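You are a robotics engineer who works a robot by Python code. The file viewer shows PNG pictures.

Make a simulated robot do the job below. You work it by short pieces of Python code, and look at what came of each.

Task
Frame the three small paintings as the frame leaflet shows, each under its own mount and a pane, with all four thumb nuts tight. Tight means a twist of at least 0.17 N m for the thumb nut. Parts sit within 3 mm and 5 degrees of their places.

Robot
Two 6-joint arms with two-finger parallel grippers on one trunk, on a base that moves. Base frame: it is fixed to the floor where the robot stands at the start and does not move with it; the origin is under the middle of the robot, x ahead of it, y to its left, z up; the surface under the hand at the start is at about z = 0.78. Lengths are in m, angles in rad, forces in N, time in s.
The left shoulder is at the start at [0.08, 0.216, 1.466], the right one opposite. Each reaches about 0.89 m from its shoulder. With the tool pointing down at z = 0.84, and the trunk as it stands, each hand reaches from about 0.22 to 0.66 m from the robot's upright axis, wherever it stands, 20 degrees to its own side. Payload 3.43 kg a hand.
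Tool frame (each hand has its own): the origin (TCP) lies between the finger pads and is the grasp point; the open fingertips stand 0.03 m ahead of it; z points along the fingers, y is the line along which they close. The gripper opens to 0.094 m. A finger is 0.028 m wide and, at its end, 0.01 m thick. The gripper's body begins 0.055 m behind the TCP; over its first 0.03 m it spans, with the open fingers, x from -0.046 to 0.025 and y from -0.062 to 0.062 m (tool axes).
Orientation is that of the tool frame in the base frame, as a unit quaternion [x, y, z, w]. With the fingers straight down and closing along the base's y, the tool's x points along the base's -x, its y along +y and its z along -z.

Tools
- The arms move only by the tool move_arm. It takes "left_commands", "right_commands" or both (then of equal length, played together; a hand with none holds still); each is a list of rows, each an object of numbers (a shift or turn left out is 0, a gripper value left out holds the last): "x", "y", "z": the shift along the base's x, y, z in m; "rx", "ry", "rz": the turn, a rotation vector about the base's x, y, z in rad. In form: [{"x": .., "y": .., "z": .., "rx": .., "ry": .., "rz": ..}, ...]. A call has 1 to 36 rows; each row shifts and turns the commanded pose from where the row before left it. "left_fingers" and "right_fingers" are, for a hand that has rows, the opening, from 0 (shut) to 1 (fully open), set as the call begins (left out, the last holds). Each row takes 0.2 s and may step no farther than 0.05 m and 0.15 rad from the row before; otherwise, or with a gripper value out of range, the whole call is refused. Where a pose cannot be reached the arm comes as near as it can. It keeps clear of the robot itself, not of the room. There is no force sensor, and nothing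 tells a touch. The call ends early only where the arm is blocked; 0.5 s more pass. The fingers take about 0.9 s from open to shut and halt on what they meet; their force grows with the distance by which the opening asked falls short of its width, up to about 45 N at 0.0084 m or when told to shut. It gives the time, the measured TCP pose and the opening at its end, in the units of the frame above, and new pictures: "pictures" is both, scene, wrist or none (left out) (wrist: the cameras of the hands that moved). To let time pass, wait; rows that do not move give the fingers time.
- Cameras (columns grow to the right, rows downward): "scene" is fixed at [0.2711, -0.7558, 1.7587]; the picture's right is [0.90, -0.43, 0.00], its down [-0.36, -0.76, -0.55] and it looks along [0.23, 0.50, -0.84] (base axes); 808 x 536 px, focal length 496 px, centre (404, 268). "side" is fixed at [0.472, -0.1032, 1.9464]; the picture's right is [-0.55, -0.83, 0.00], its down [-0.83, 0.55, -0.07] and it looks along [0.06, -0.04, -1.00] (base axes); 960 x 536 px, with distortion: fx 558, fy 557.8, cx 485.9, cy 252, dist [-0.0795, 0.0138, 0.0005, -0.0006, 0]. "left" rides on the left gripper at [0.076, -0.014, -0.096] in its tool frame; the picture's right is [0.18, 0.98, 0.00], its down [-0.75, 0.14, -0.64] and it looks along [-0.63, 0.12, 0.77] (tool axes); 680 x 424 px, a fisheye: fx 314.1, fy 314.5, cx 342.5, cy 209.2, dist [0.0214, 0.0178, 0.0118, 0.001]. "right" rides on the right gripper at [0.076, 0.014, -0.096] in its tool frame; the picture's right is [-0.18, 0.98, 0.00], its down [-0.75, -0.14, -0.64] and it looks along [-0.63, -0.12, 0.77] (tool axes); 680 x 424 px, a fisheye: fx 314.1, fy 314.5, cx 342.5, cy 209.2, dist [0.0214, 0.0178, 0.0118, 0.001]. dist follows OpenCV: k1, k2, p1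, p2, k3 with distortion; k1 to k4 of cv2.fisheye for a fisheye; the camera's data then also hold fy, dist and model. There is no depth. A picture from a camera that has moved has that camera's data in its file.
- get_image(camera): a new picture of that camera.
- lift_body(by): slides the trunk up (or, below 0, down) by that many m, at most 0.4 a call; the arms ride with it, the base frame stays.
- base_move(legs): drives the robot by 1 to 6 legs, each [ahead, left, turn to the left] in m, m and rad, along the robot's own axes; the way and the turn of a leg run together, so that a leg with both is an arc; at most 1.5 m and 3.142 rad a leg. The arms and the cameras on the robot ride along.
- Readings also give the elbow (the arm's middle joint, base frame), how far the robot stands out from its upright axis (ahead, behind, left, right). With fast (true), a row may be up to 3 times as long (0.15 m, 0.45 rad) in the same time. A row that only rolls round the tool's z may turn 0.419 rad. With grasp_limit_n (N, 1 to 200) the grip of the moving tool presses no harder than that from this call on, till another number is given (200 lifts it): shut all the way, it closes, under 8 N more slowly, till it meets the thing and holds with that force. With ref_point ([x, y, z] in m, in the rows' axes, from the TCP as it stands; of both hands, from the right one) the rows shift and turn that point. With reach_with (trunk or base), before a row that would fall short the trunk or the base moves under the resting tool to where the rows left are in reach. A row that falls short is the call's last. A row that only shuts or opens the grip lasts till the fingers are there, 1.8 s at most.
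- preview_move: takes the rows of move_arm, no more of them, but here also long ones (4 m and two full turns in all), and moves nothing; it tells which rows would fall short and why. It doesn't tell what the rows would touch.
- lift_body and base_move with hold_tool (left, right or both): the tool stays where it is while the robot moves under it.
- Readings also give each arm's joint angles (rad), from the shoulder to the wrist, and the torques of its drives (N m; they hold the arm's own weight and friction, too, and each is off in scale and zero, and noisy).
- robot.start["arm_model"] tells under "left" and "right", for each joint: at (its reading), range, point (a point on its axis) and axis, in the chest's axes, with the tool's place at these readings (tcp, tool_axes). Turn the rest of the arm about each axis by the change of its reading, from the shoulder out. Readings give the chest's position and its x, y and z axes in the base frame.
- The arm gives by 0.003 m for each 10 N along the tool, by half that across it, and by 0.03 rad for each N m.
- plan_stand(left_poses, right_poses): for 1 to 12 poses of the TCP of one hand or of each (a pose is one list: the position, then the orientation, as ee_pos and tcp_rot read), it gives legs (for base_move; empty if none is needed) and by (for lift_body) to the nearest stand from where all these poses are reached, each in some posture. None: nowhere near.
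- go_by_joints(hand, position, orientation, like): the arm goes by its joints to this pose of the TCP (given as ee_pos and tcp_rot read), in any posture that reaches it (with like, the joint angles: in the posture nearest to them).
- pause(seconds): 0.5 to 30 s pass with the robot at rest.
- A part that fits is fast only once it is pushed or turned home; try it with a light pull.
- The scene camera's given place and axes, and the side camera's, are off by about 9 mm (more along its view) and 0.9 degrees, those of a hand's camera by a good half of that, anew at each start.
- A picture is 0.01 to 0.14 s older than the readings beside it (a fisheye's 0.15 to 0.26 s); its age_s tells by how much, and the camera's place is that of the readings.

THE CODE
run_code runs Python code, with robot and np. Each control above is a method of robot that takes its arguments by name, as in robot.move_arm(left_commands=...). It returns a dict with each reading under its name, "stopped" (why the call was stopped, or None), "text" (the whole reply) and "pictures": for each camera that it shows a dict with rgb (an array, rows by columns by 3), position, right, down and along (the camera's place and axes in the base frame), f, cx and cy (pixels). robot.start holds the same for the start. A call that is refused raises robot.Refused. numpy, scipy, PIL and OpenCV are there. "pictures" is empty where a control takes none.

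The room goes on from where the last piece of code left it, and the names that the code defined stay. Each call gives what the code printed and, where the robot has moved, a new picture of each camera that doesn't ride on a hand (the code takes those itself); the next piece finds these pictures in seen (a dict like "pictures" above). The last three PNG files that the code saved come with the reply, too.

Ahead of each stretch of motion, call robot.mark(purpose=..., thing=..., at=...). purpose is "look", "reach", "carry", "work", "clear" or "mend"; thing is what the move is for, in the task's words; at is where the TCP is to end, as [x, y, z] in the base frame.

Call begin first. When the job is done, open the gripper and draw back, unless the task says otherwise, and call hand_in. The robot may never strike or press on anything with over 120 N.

Request:
begin()

```text
The code runs in /workdir/runs/start0.
t: 0.0
left_ee_pos: [0.5718, 0.2173, 0.9985]
left_tcp_rot: [0.0, 1.0, -0.001, 0.0]
left_opening: 0.0939
left_joint angles: [0.002, 0.407, 0.0, 1.457, 0.0, -1.864, -0.002]
left_joint torques: [0.44, 15.64, 0.1, 7.67, 0.05, 0.02, -0.09]
left_elbow: [0.2581, 0.2157, 1.1481]
right_ee_pos: [0.402, -0.2252, 0.9977]
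right_tcp_rot: [0.0, 1.0, 0.0, 0.0]
right_opening: 0.0942
right_joint angles: [0.03, -0.051, 0.0, 2.061, 0.0, -2.011, -0.03]
right_joint torques: [-0.11, 7.65, 0.73, 6.75, -0.07, 0.04, 0.06]
right_elbow: [0.0978, -0.2192, 1.1022]
trunk travel left (down, up): [-0.797, 0.043]
robot x, y, heading: [-0.0003, -0.0008, -0.002]
stands out: [0.618, 0.332, 0.304, 0.305]
chest position: [-0.0009, 0.0006, 1.4658]
chest axes: [[1.0, 0.0, -0.0002], [0.0, 1.0, 0.0], [0.0002, 0.0, 1.0]]
at 0 s; pictures: scene, side
```

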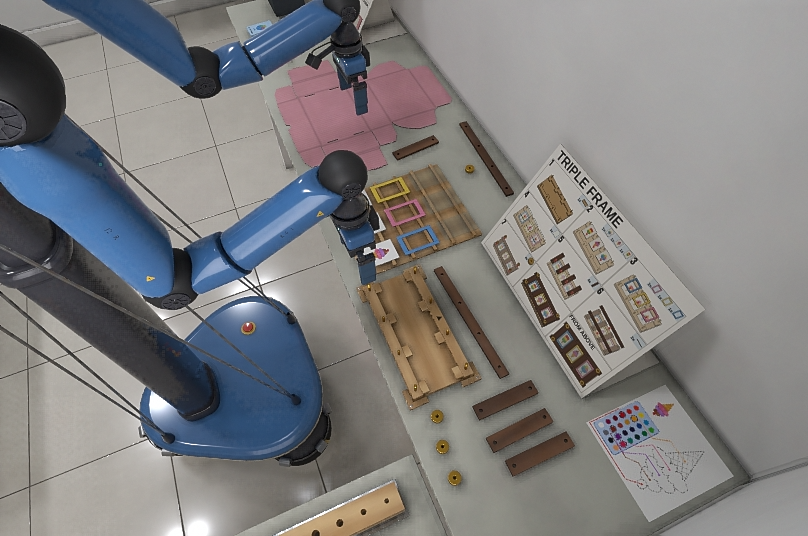

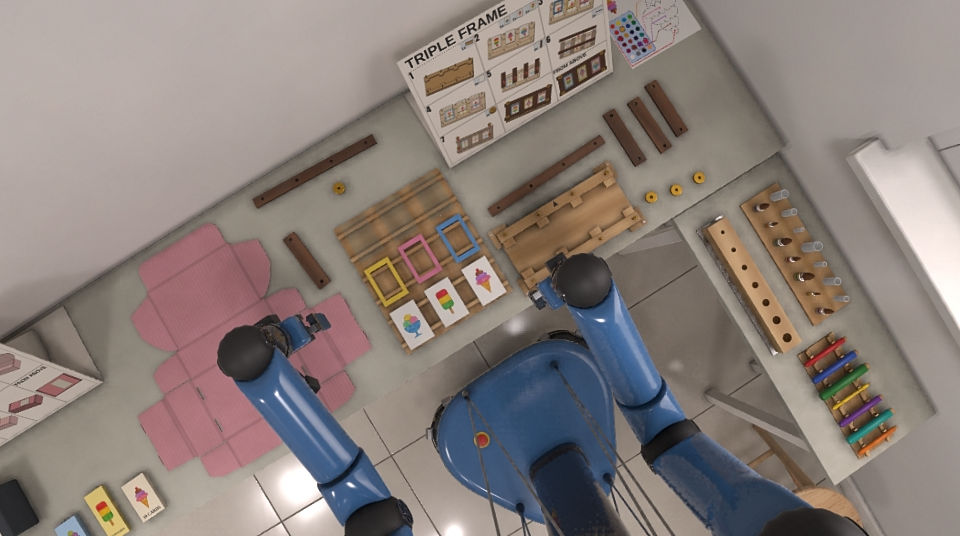

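```python
from PIL import Image
import cv2, json
print(robot.start.keys())
for k,v in robot.start['pictures'].items():
    print(k,{a:b for a,b in v.items() if a!='rgb'})
print(robot.start['arm_model'])
P={}
for c in ['scene','side','left','right']:
    r=robot.get_image(camera=c)
    P[c]=r['pictures'][c]
    print(c,{a:b for a,b in P[c].items() if a!='rgb'})
def crop(im,box,s,name):
    I=Image.fromarray(im).crop(box)
    I=I.resize((int(I.width*s),int(I.height*s)),Image.LANCZOS); I.save(name)
crop(P['scene']['rgb'],(470,130,720,410),4,'a.png')
crop(P['side']['rgb'],(390,0,630,175),5,'b.png')
Image.fromarray(np.vstack([P['left']['rgb'],P['right']['rgb']])).save('c.png')
```

```text
dict_keys(['stopped', 'text', 't', 'left_ee_pos', 'left_tcp_rot', 'left_opening', 'left_joint angles', 'left_joint torques', 'left_elbow', 'right_ee_pos', 'right_tcp_rot', 'right_opening', 'right_joint angles', 'right_joint torques', 'right_elbow', 'trunk travel left (down, up)', 'robot x, y, heading', 'stands out', 'chest position', 'chest axes', 'pictures', 'arm_model'])
scene {'position': array([ 0.2711, -0.7558,  1.7587]), 'right': array([ 0.9043, -0.4268,  0.    ]), 'down': array([-0.3568, -0.7561, -0.5487]), 'along': array([ 0.2342,  0.4962, -0.8361]), 'f': 496.2, 'cx': 404.0, 'cy': 268.0, 'age_s': 0.071}
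right {'position': array([ 0.3273, -0.2125,  1.0956]), 'right': array([ 0.1823,  0.9832, -0.0018]), 'down': array([ 0.7548, -0.1388,  0.6411]), 'along': array([ 0.6301, -0.1183, -0.7674]), 'f': 314.1, 'cx': 342.5, 'cy': 209.2, 'fy': 314.5, 'dist': array([0.0214, 0.0178, 0.0118, 0.001 ]), 'model': 'fisheye', 'age_s': 0.175}
left {'position': array([0.4956, 0.2015, 1.0952]), 'right': array([-1.859e-01,  9.826e-01,  4.000e-04]), 'down': array([0.754 , 0.1424, 0.6413]), 'along': array([ 0.6301,  0.1195, -0.7673]), 'f': 314.1, 'cx': 342.5, 'cy': 209.2, 'fy': 314.5, 'dist': array([0.0214, 0.0178, 0.0118, 0.001 ]), 'model': 'fisheye', 'age_s': 0.248}
side {'position': array([ 0.472 , -0.1032,  1.9464]), 'right': array([-0.5519, -0.8339,  0.    ]), 'down': array([-0.832 ,  0.5506, -0.0679]), 'along': array([ 0.0567, -0.0375, -0.9977]), 'f': 558.0, 'cx': 485.9, 'cy': 252.0, 'fy': 557.8, 'dist': array([-0.0795,  0.0138,  0.0005, -0.0006,  0.    ]), 'model': 'radial', 'age_s': 0.064}
{'left': {'at': [0.00209, 0.40579, 0.0, 1.45822, 0.0, -1.86401, -0.00209], 'range': [[-1.8675, 1.8675], [-1.15192, 2.16421], [0.0, 0.0], [0.03491, 2.56563], [-2.86234, 2.86234], [-2.00713, 2.00713], [-3.00197, 3.00197]], 'point': [[0.0797, 0.2156, 0.1021], [0.0797, 0.2156, 0.0002], [0.1226, 0.2157, -0.0997], [0.2568, 0.216, -0.3181], [0.3648, 0.2162, -0.3242], [0.5715, 0.2167, -0.2617], [0.5715, 0.2167, -0.3317]], 'axis': [[-0.0002, 0.0, 1.0], [0.0021, -1.0, 0.0], [0.0, 0.0, 0.0], [0.0021, -1.0, 0.0], [-0.9573, -0.0021, -0.2892], [0.0022, -1.0, 0.0], [-0.0002, 0.0, 1.0]], 'slides': [False, False, False, False, False, False, False], 'tcp': [0.5716, 0.2167, -0.4667], 'tool_axes': [[-1.0, 0.0, -0.0002], [0.0, 1.0, 0.0], [0.0002, 0.0, -1.0]]}, 'right': {'at': [0.02915, -0.04992, 0.0, 2.06036, -0.00017, -2.0101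, -0.02932], 'range': [[-1.8675, 1.8675], [-1.15192, 2.16421], [0.0, 0.0], [0.03491, 2.56563], [-2.86234, 2.86234], [-2.00713, 2.00713], [-3.00197, 3.00197]], 'point': [[0.0797, -0.2156, 0.1021], [0.0797, -0.2156, 0.0002], [0.0743, -0.2155, -0.1084], [0.0986, -0.2162, -0.3636], [0.2063, -0.2193, -0.3538], [0.4016, -0.225, -0.2619], [0.4016, -0.225, -0.3319]], 'axis': [[0.0002, 0.0, -1.0], [-0.0291, -0.9996, 0.0], [0.0, 0.0, 0.0], [-0.0291, -0.9996, 0.0], [0.9044, -0.0264, 0.4258], [-0.0292, -0.9996, 0.0001], [0.0006, -0.0001, -1.0]], 'slides': [False, False, False, False, False, False, False], 'tcp': [0.4017, -0.225, -0.4669], 'tool_axes': [[-1.0, -0.0001, -0.0006], [-0.0001, 1.0, -0.0001], [0.0006, -0.0001, -1.0]]}}
scene {'position': array([ 0.2711, -0.7558,  1.7587]), 'right': array([ 0.9043, -0.4268,  0.    ]), 'down': array([-0.3568, -0.7561, -0.5487]), 'along': array([ 0.2342,  0.4962, -0.8361]), 'f': 496.2, 'cx': 404.0, 'cy': 268.0, 'age_s': 0.071}
side {'position': array([ 0.472 , -0.1032,  1.9464]), 'right': array([-0.5519, -0.8339,  0.    ]), 'down': array([-0.832 ,  0.5506, -0.0679]), 'along': array([ 0.0567, -0.0375, -0.9977]), 'f': 558.0, 'cx': 485.9, 'cy': 252.0, 'fy': 557.8, 'dist': array([-0.0795,  0.0138,  0.0005, -0.0006,  0.    ]), 'model': 'radial', 'age_s': 0.064}
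left {'position': array([0.4956, 0.2015, 1.0952]), 'right': array([-1.859e-01,  9.826e-01,  4.000e-04]), 'down': array([0.754 , 0.1424, 0.6413]), 'along': array([ 0.6301,  0.1195, -0.7673]), 'f': 314.1, 'cx': 342.5, 'cy': 209.2, 'fy': 314.5, 'dist': array([0.0214, 0.0178, 0.0118, 0.001 ]), 'model': 'fisheye', 'age_s': 0.248}
right {'position': array([ 0.3273, -0.2125,  1.0956]), 'right': array([ 0.1823,  0.9832, -0.0018]), 'down': array([ 0.7548, -0.1388,  0.6411]), 'along': array([ 0.6301, -0.1183, -0.7674]), 'f': 314.1, 'cx': 342.5, 'cy': 209.2, 'fy': 314.5, 'dist': array([0.0214, 0.0178, 0.0118, 0.001 ]), 'model': 'fisheye', 'age_s': 0.175}
at 0 s; pictures: a.png, b.png, c.png
```

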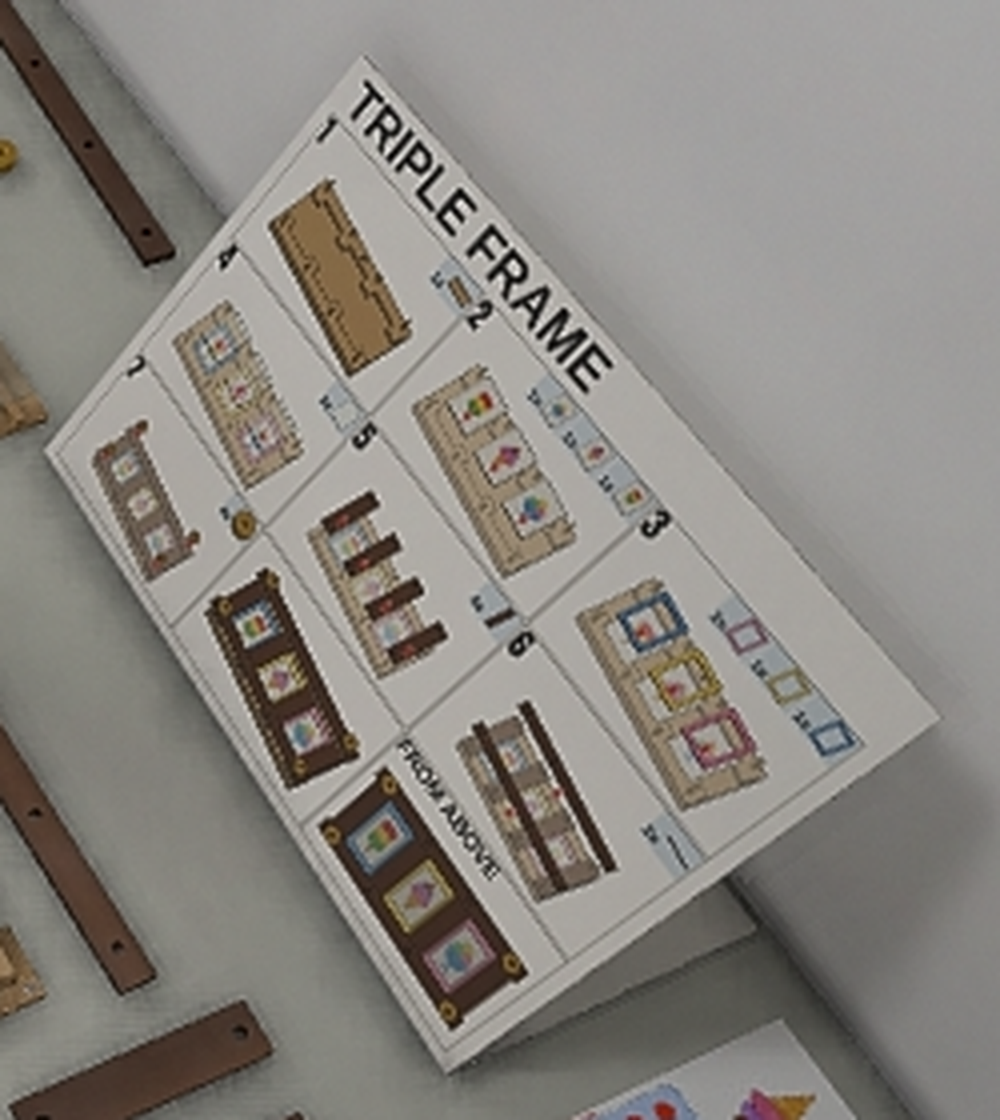

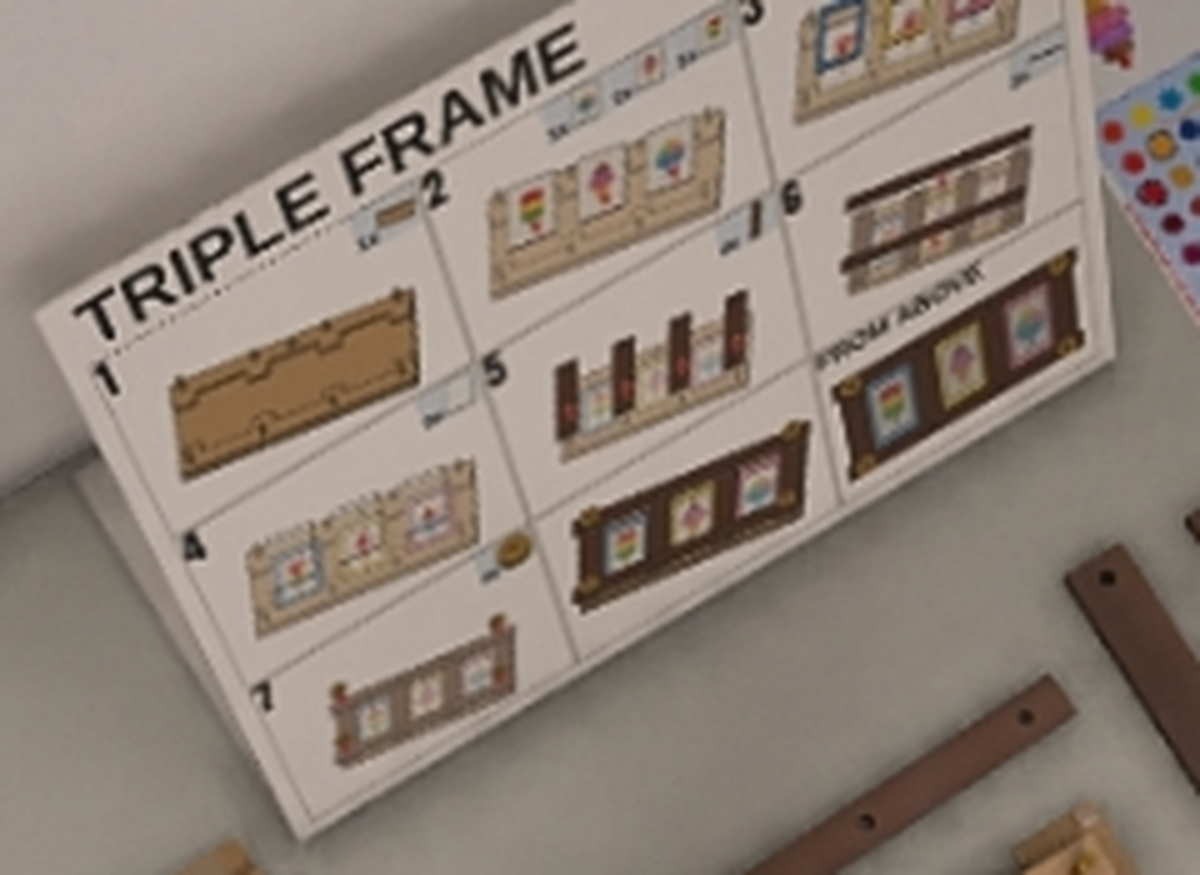

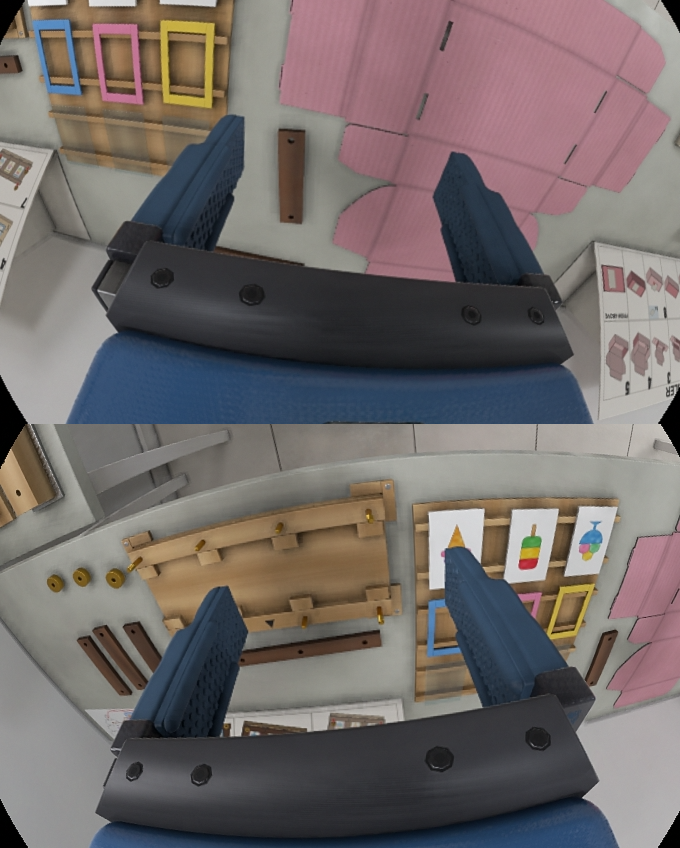

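```python
from scipy.spatial.transform import Rotation as Rot
def camR(c): return np.array([c['right'],c['down'],c['along']])
def proj(c,X):
    X=np.asarray(X,float); sh=X.shape[:-1]; X=X.reshape(-1,3)
    p=(X-c['position'])@camR(c).T
    fx=c['f']; fy=c.get('fy',fx); m=c.get('model')
    if m=='fisheye':
        r=np.hypot(p[:,0],p[:,1]); th=np.arctan2(r,p[:,2]); k=c['dist']
        td=th*(1+k[0]*th**2+k[1]*th**4+k[2]*th**6+k[3]*th**8)
        s=td/np.maximum(r,1e-12); x=p[:,0]*s; y=p[:,1]*s
    else:
        x=p[:,0]/p[:,2]; y=p[:,1]/p[:,2]
        if m=='radial':
            k1,k2,p1,p2,k3=c['dist']; r2=x*x+y*y; d=1+k1*r2+k2*r2**2+k3*r2**3
            x,y=x*d+2*p1*x*y+p2*(r2+2*x*x), y*d+p1*(r2+2*y*y)+2*p2*x*y
    return np.stack([fx*x+c['cx'],fy*y+c['cy']],-1).reshape(sh+(2,))
def ray(c,uv):
    uv=np.asarray(uv,float).reshape(-1,2); fx=c['f']; fy=c.get('fy',fx); m=c.get('model')
    K=np.array([[fx,0,c['cx']],[0,fy,c['cy']],[0,0,1.]])
    if m=='fisheye':
        x=(uv[:,0]-c['cx'])/fx; y=(uv[:,1]-c['cy'])/fy; td=np.hypot(x,y); k=c['dist']; th=td.copy()
        for _ in range(30):
            f=th*(1+k[0]*th**2+k[1]*th**4+k[2]*th**6+k[3]*th**8)-td
            df=1+3*k[0]*th**2+5*k[1]*th**4+7*k[2]*th**6+9*k[3]*th**8
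            th-=f/df
        s=np.sin(th)/np.maximum(td,1e-12); d=np.stack([x*s,y*s,np.cos(th)],-1)
    else:
        n=cv2.undistortPoints(uv.reshape(-1,1,2),K,np.array(c['dist']) if m=='radial' else None).reshape(-1,2)
        d=np.c_[n,np.ones(len(n))]
    d=d@camR(c); return d/np.linalg.norm(d,axis=1,keepdims=True)
def onz(c,uv,z):
    d=ray(c,uv); t=(z-c['position'][2])/d[:,2]; return c['position']+d*t[:,None]
def tri(obs):
    A=np.zeros((3,3)); b=np.zeros(3)
    for c,uv in obs:
        d=ray(c,uv)[0]; M=np.eye(3)-np.outer(d,d); A+=M; b+=M@c['position']
    X=np.linalg.solve(A,b); return X,[np.round(proj(c,X)-uv,1) for c,uv in obs]
from PIL import ImageDraw
def ortho(c,xr,yr,z,res=0.0005,grid=0.02,name=None,marks=None):
    # up = +x, left = +y
    xs=np.arange(xr[1],xr[0],-res); ys=np.arange(yr[1],yr[0],-res)
    X,Y=np.meshgrid(xs,ys,indexing='ij'); uv=proj(c,np.stack([X,Y,np.full_like(X,z)],-1)).astype(np.float32)
    im=cv2.remap(c['rgb'],uv[...,0],uv[...,1],cv2.INTER_CUBIC)
    if name:
        I=Image.fromarray(im); d=ImageDraw.Draw(I,'RGBA')
        if grid:
            for x in np.arange(np.ceil(xr[0]/grid)*grid,xr[1],grid):
                v=(xr[1]-x)/res; d.line([(0,v),(I.width,v)],fill=(0,255,255,60)); d.text((2,v-10),'%.3f'%x,fill=(255,0,0,255))
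            for y in np.arange(np.ceil(yr[0]/grid)*grid,yr[1],grid):
                u=(yr[1]-y)/res; d.line([(u,0),(u,I.height)],fill=(0,255,255,60)); d.text((u+2,2),'%.3f'%y,fill=(255,0,0,255))
        for m in (marks or []):
            u=(yr[1]-m[1])/res; v=(xr[1]-m[0])/res; d.line([(u-6,v),(u+6,v)],fill=(255,0,0,255)); d.line([(u,v-6),(u,v+6)],fill=(255,0,0,255))
        I.save(name)
    return im
ortho(P['side'],(0.25,0.85),(-0.7,0.25),0.79,0.0007,0.05,'a.png')
ortho(P['scene'],(0.25,0.85),(-0.7,0.25),0.79,0.0007,0.05,'b.png')
ortho(P['right'],(0.25,0.85),(-0.7,0.25),0.79,0.0007,0.05,'c.png');
```

```text
at 0 s; pictures: a.png, b.png, c.png
```

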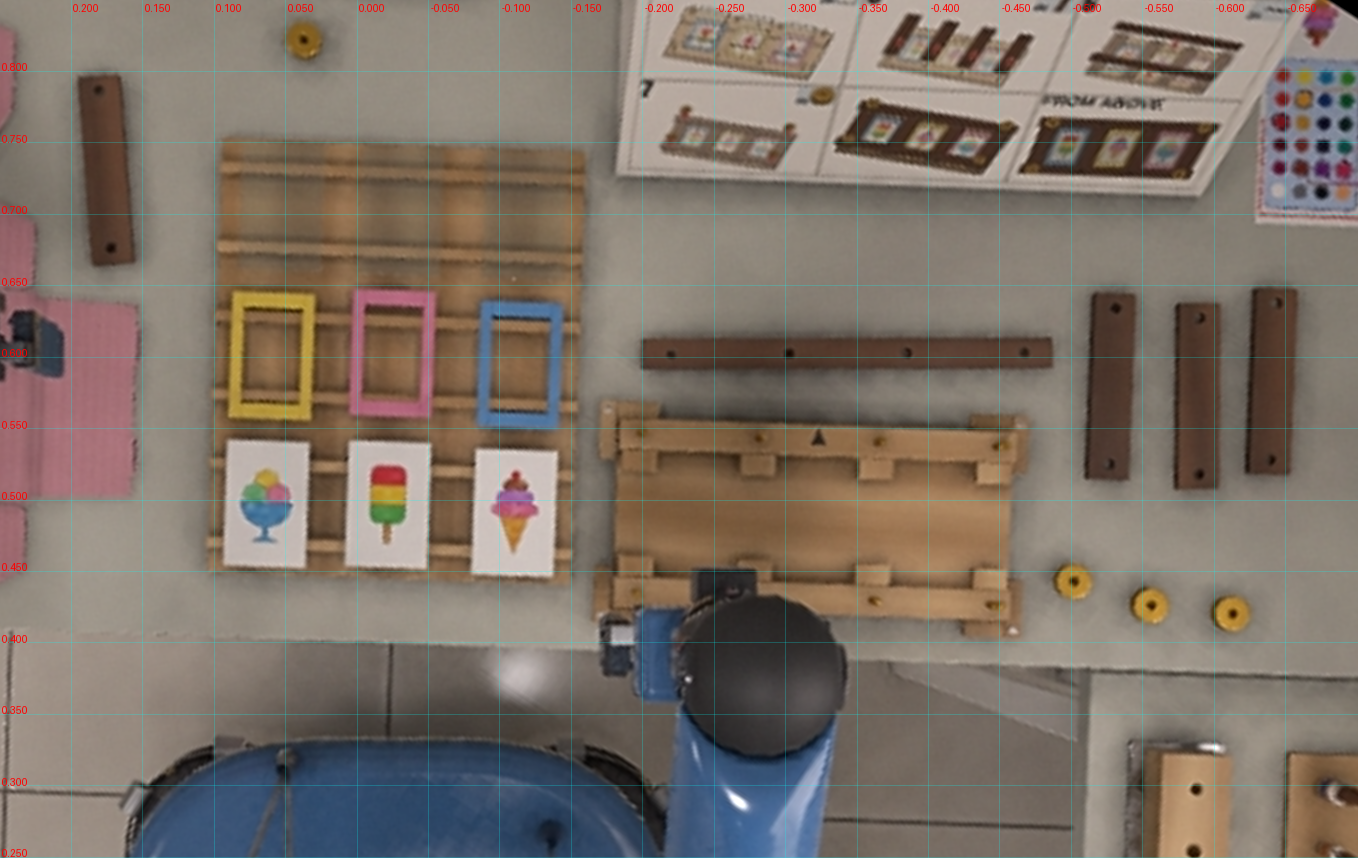

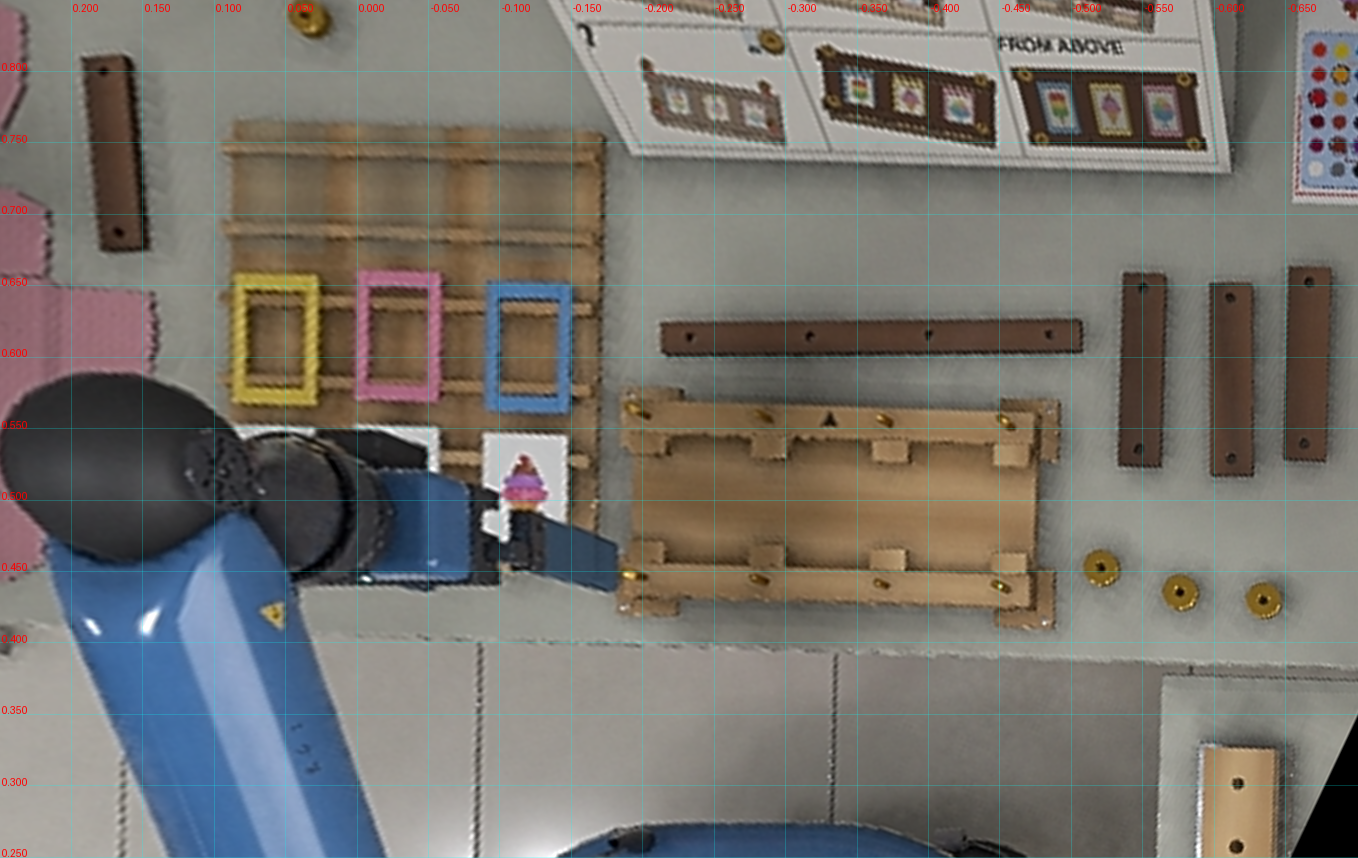

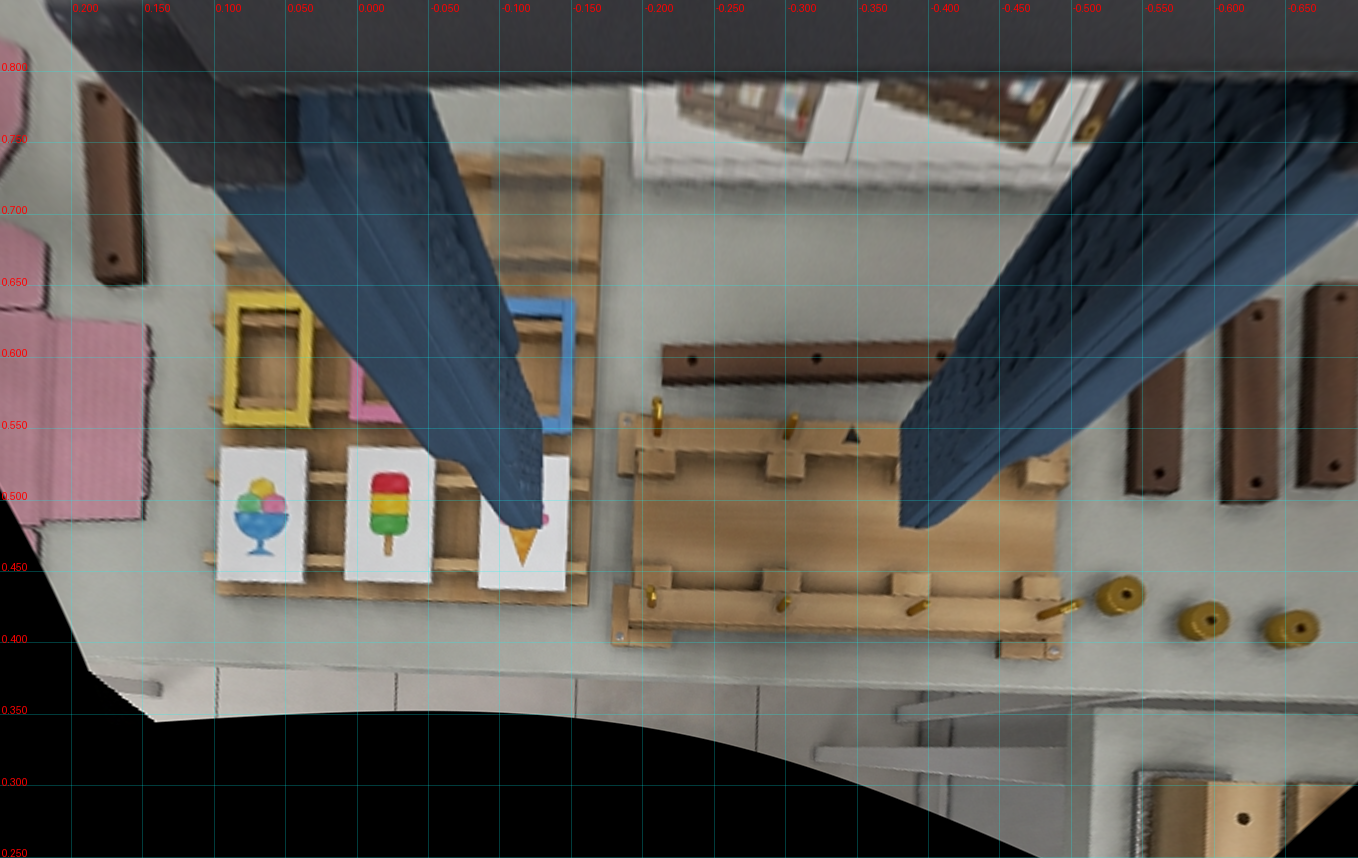

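```python
crop(P['right']['rgb'],(30,30,420,290),3.5,'a.png')
crop(P['left']['rgb'],(0,0,330,280),4,'b.png')
crop(P['scene']['rgb'],(340,240,590,500),5,'c.png')
```

```text
at 0 s; pictures: a.png, b.png, c.png
```

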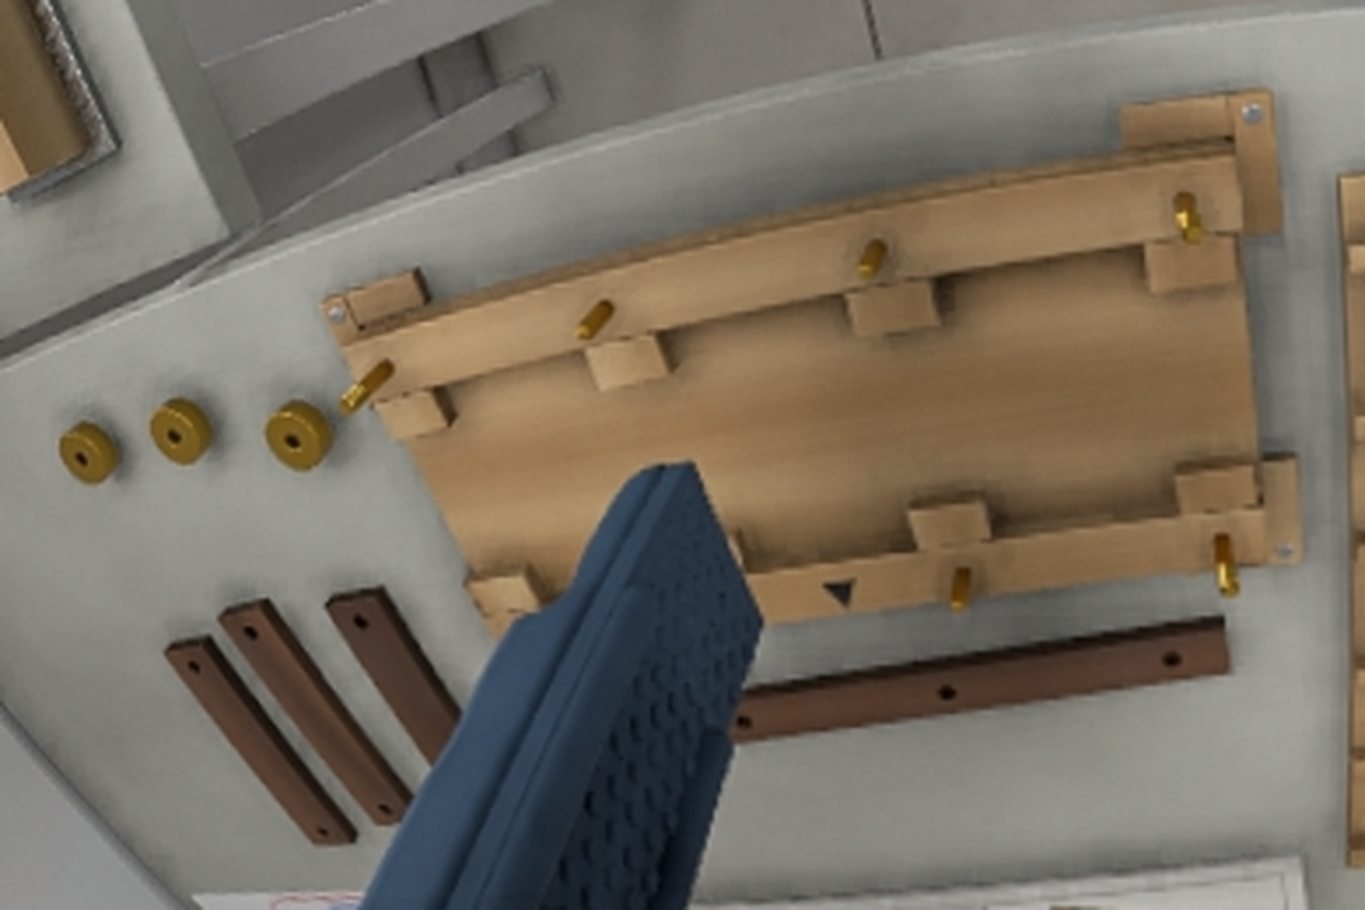

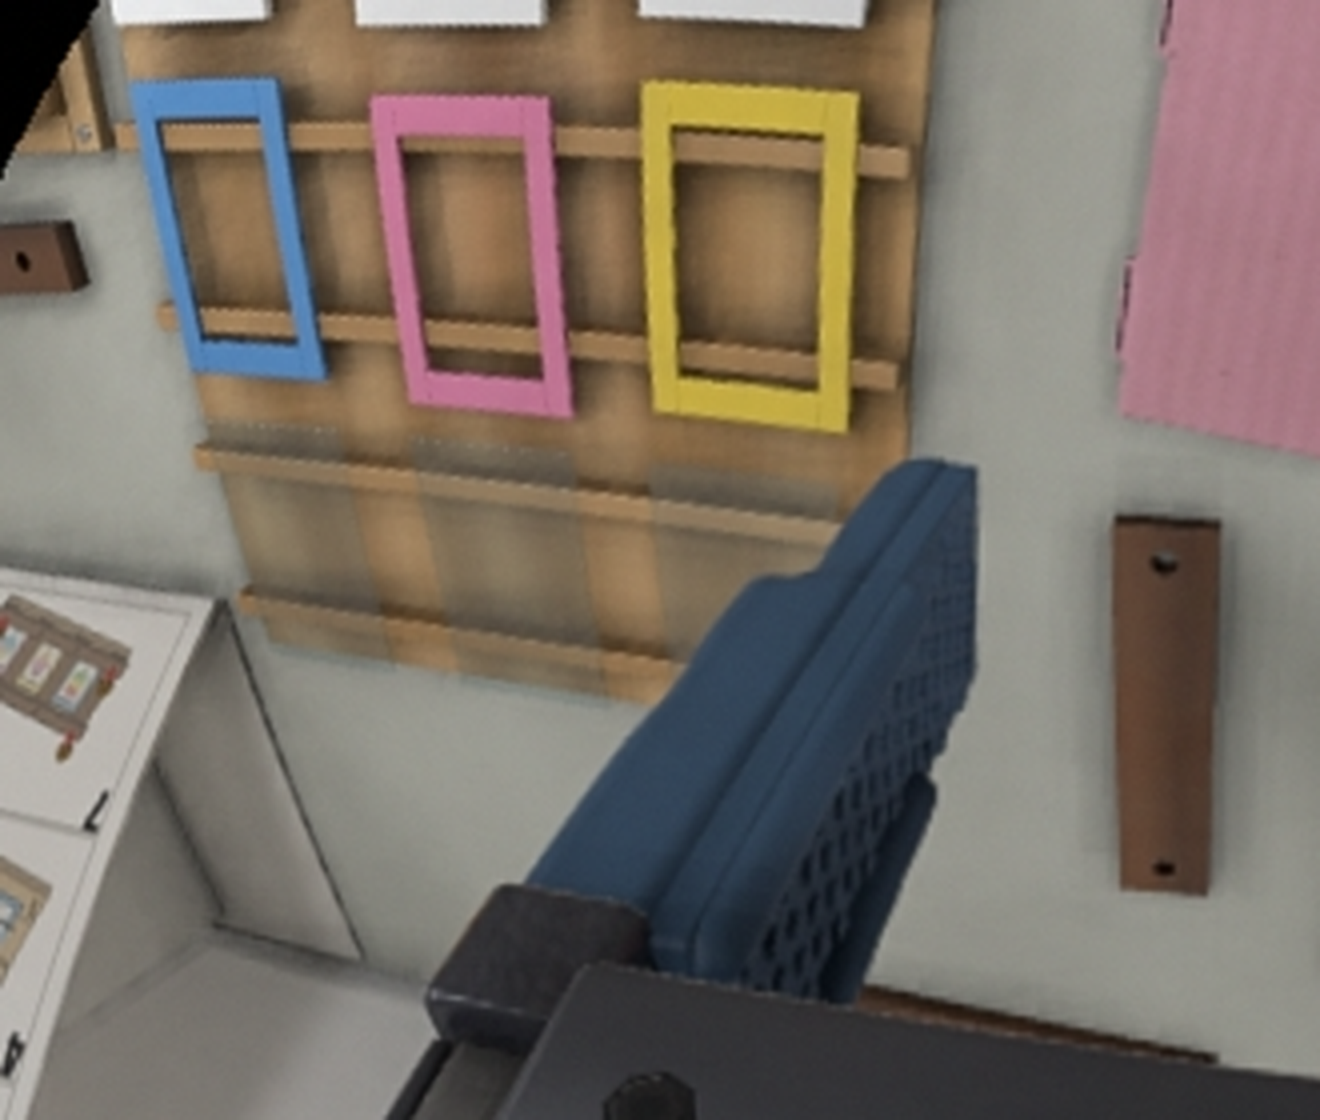

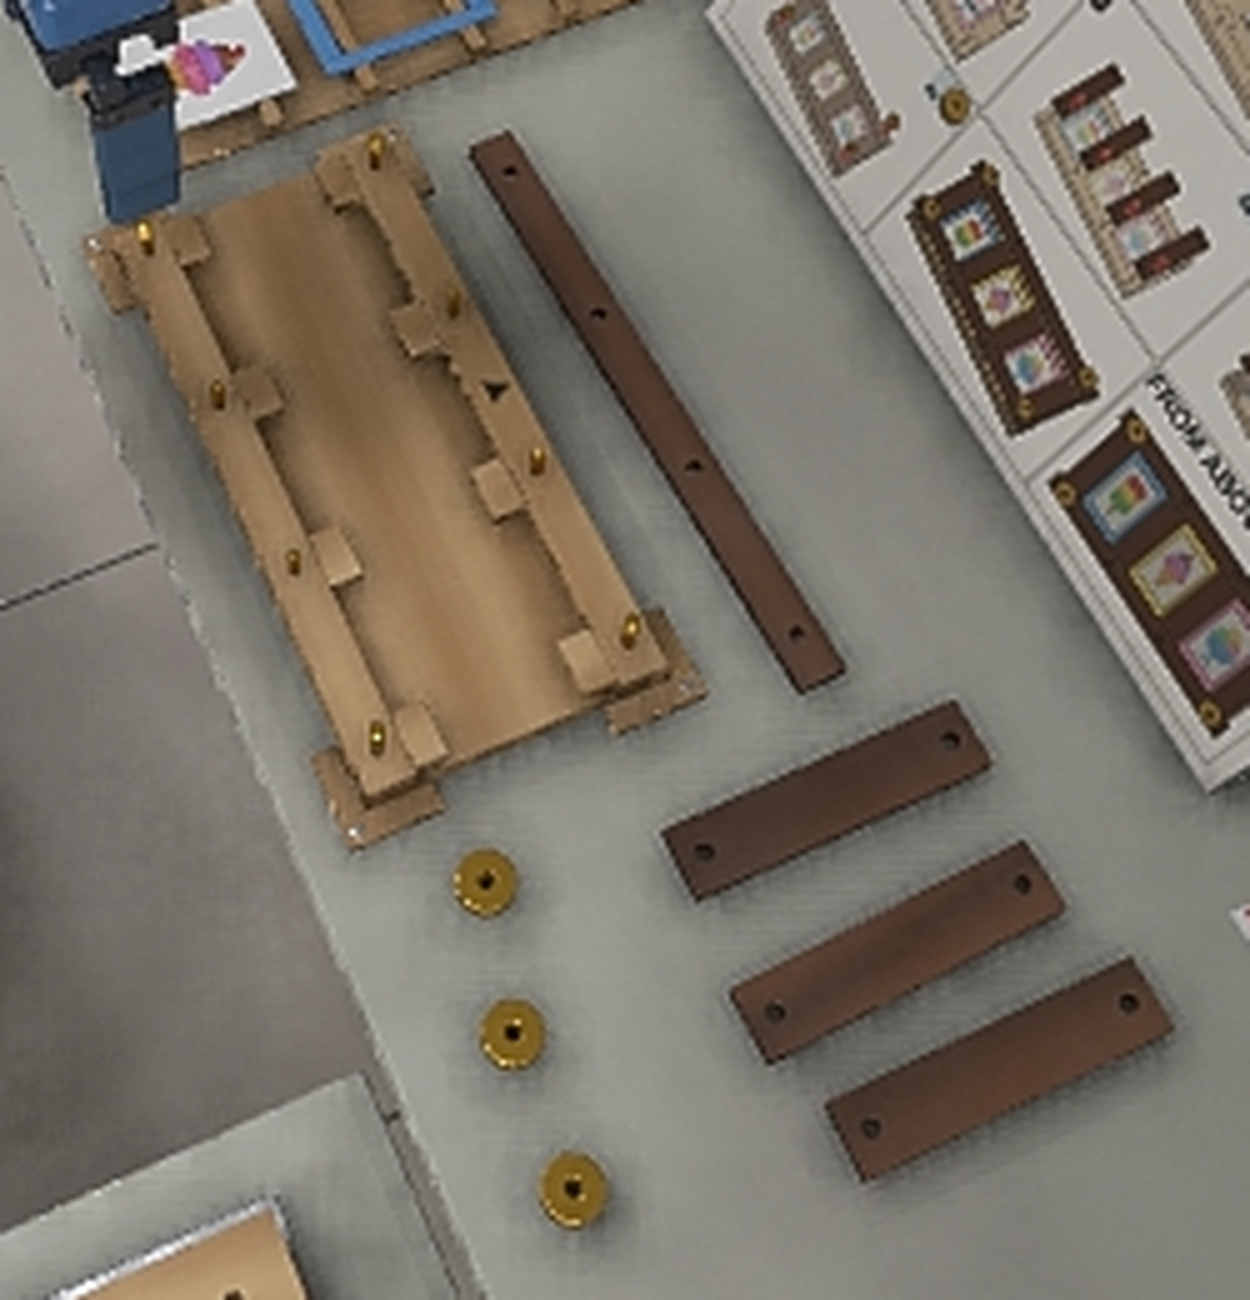

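```python
src=np.float32([[470+362/4,130+55/4],[470+942/4,130+717/4],[470+447/4,130+1075/4],[470+44/4,130+455/4]])
dst=np.float32([[0,0],[1400,0],[1400,1000],[0,1000]])
H=cv2.getPerspectiveTransform(src-0.375,dst)
Image.fromarray(cv2.warpPerspective(P['scene']['rgb'],H,(1400,1000),flags=cv2.INTER_LANCZOS4)).save('a.png')
crop(P['side']['rgb'],(470,60,720,310),5,'b.png')
crop(P['side']['rgb'],(240,120,520,370),5,'c.png')
```

```text
at 0 s; pictures: a.png, b.png, c.png
```

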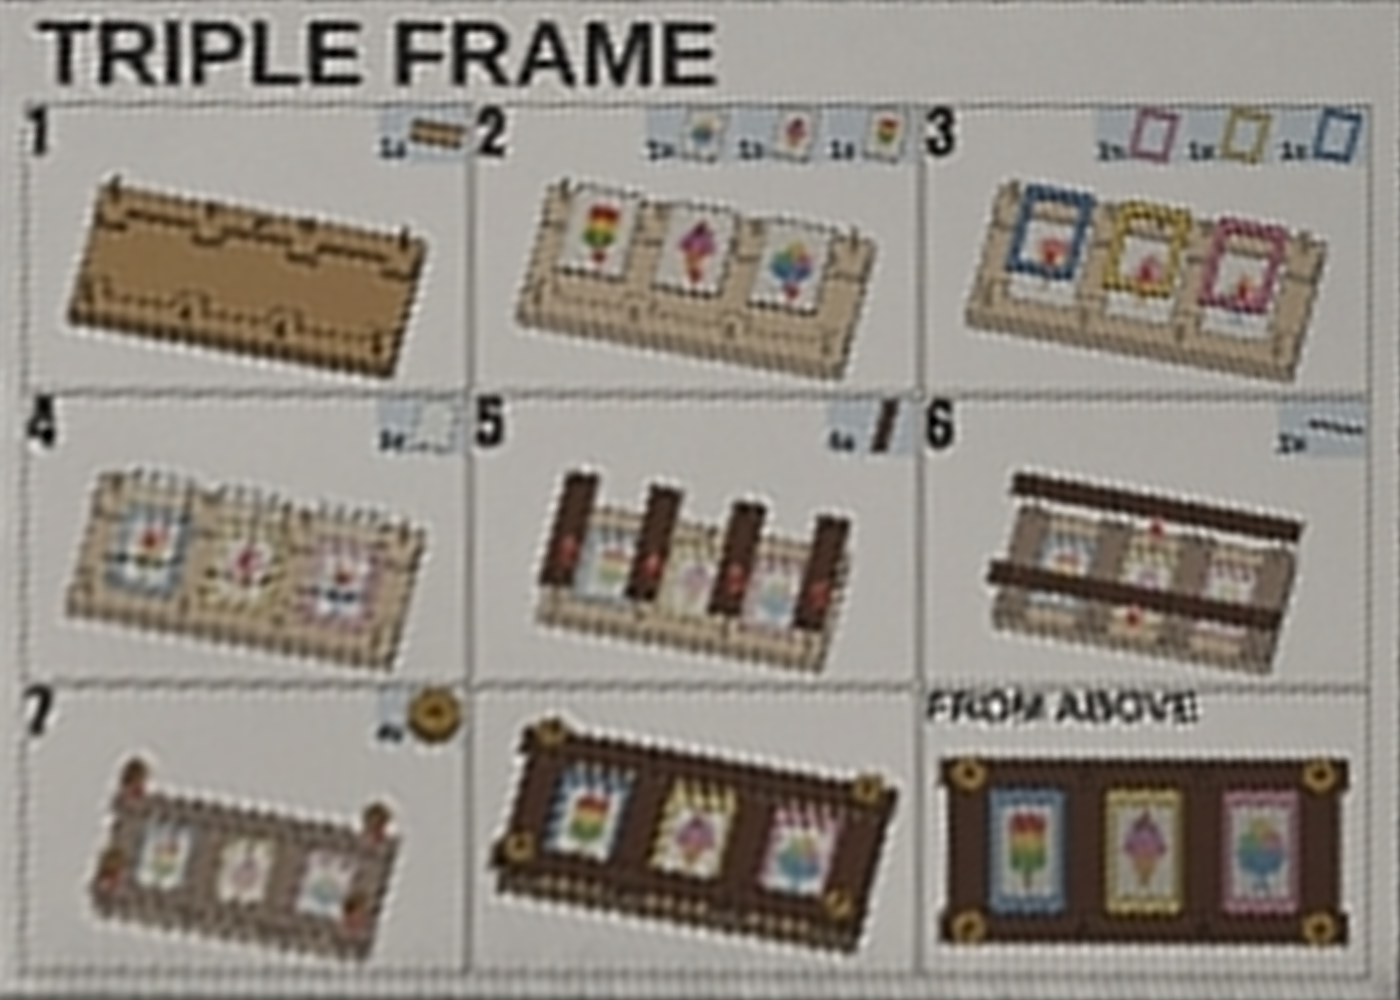

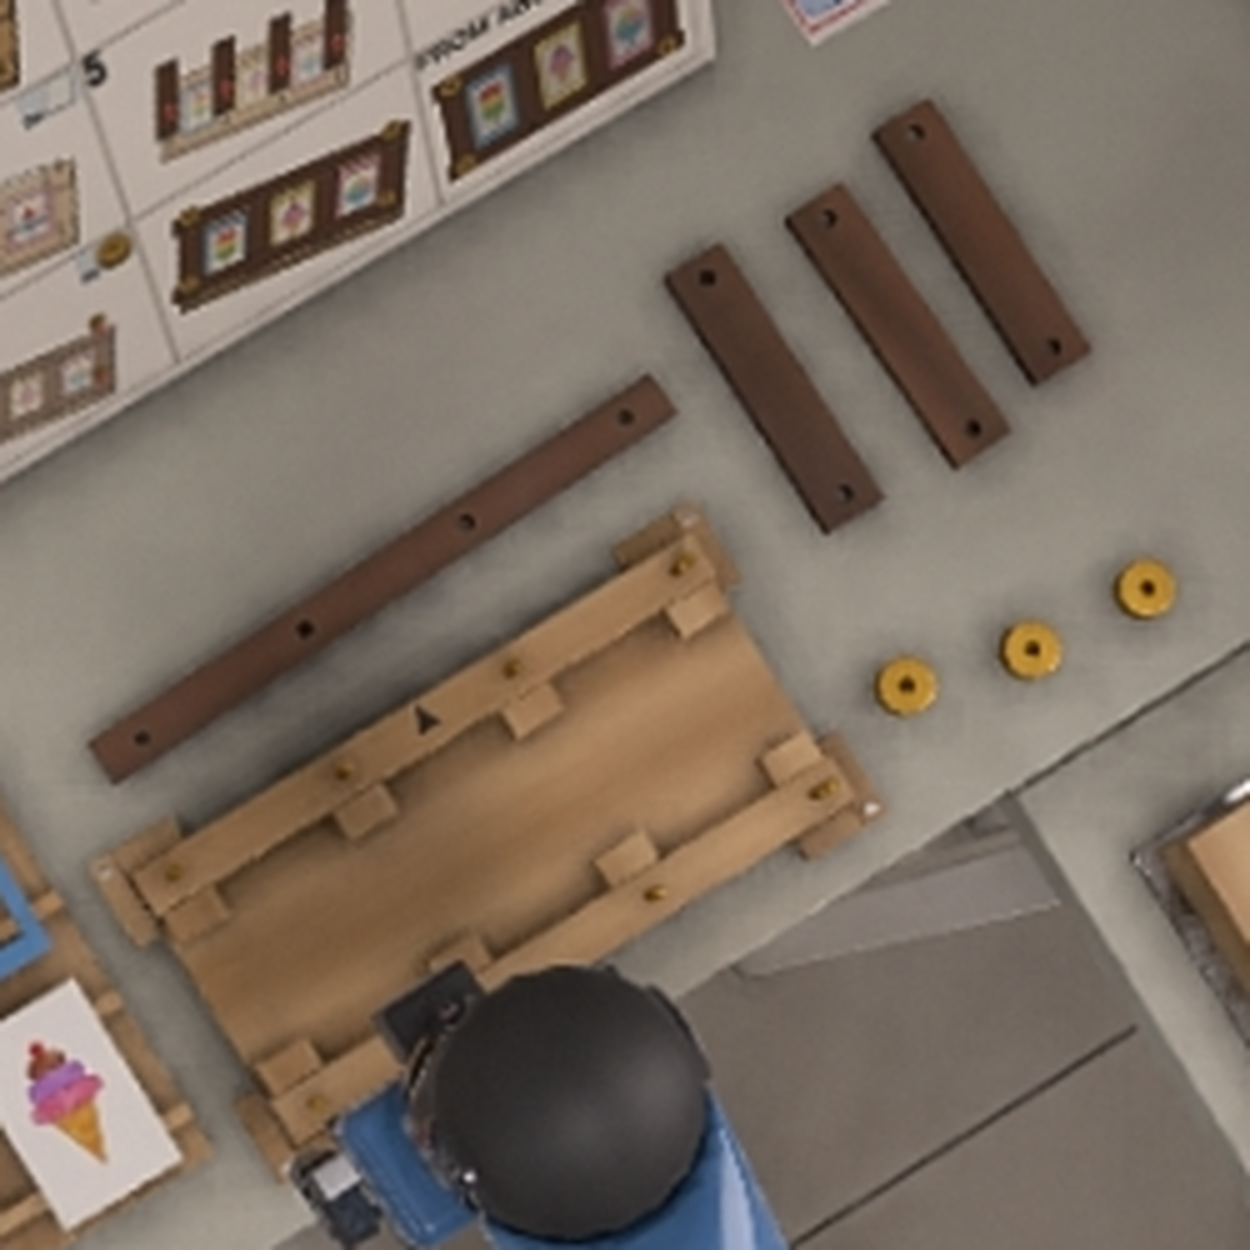

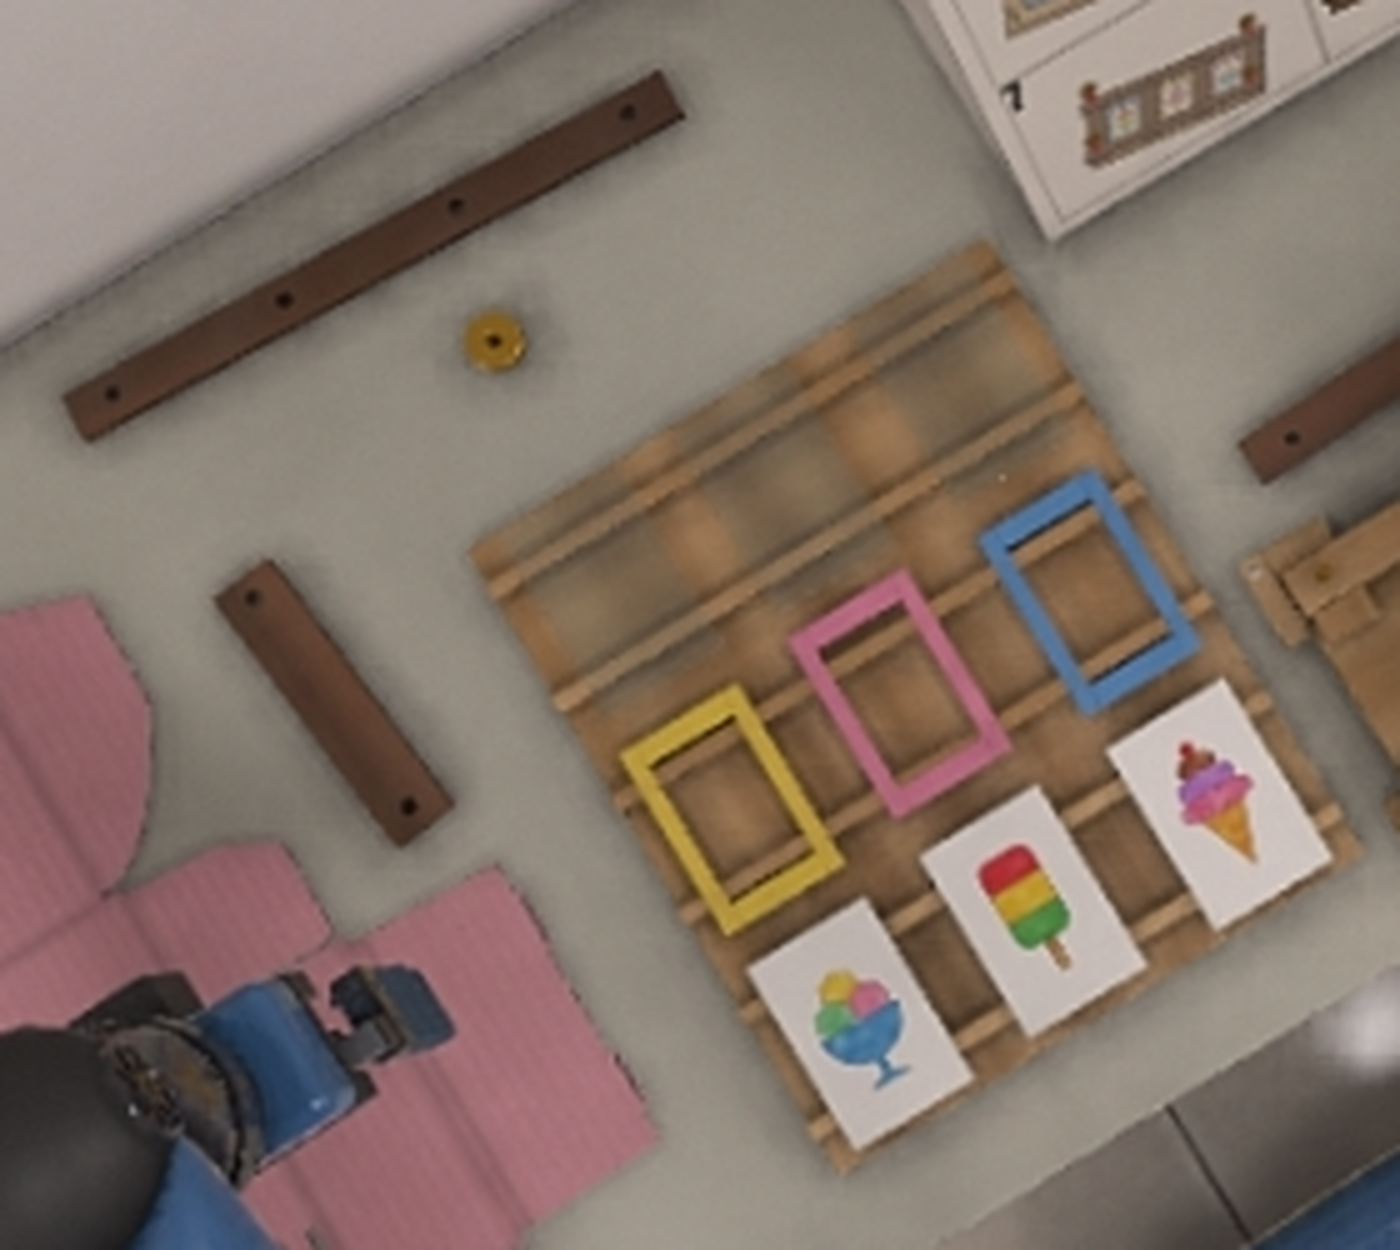

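```python
import copy
from scipy.optimize import least_squares
VIEWS={}  # name -> (camera dict, camera name)
OBS={}    # (view, point) -> (uv, sigma)
for c in P: VIEWS[c+'0']=(P[c],c)
def add(view,x0,y0,s,d,sig=0.4):
    for k,(U,V) in d.items(): OBS[(view,k)]=(np.array([x0+(U+.5)/s-.5,y0+(V+.5)/s-.5]),sig)
add('side0',470,60,5,dict(A0=(143,738),A1=(305,629),A2=(466,522),A3=(626,417),S1f=(707,277),S1n=(845,493),S2f=(827,218),S2n=(974,428),S3f=(914,132),S3n=(1054,346),N1=(907,685),N2=(1032,649),N3=(1147,587),arrow=(425,721),sFR=(688,515),sNR=(870,807),sFL=(105,873)))
def quad(n,q): return {n+k:v for k,v in zip(['FL','FR','NR','NL'],q)}
add('side0',240,120,5,dict(B0=(113,394),B1=(284,300),B2=(456,206),B3=(628,112),N4=(494,341),S4f=(253,598),S4n=(408,806),
  **quad('yel',[(620,757),(737,685),(846,863),(730,935)]),**quad('pink',[(790,640),(904,568),(1013,747),(897,817)]),**quad('blue',[(980,541),(1093,470),(1201,646),(1089,716)]),
  **quad('sun',[(748,970),(863,898),(973,1079),(858,1151)]),**quad('lol',[(921,858),(1036,786),(1146,965),(1032,1037)]),**quad('cone',[(1108,749),(1223,679),(1332,858),(1219,929)])))
add('scene0',340,240,5,dict(A0=(510,171),A1=(599,314),A2=(695,466),A3=(796,633),S1f=(950,740),S1n=(705,852),S2f=(1022,884),S2n=(775,1013),S3f=(1129,1003),S3n=(871,1128),N1=(486,880),N2=(512,1033),N3=(573,1188),arrow=(496,391),sFR=(686,686),sNR=(355,833),sNL=(95,244)))
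add('right0',30,30,3.5,dict(A0=(1172,659),A1=(947,692),A2=(743,721),S1n=(360,622),S2n=(251,632),S2f=(385,809),S3n=(194,666),S3f=(322,832),N1=(292,441),N2=(175,436),N3=(81,458),arrow=(840,593),sNR=(336,315),sNL=(1251,113),sFL=(1285,550)))
add('left0',0,0,4,dict(A0=(23,261),sFL=(85,133),**quad('blue',[(328,379),(192,372),(131,82),(277,78)]),**quad('pink',[(574,417),(411,402),(370,96),(550,97)]),**quad('yel',[(849,432),(656,411),(642,82),(858,92)]),S4n=(1163,563),S4f=(1164,868)))
crop(P['scene']['rgb'],(350,110,530,280),7,'a.png')
crop(P['right']['rgb'],(400,60,640,290),5,'b.png')
```

```text
at 0 s; pictures: a.png, b.png
```

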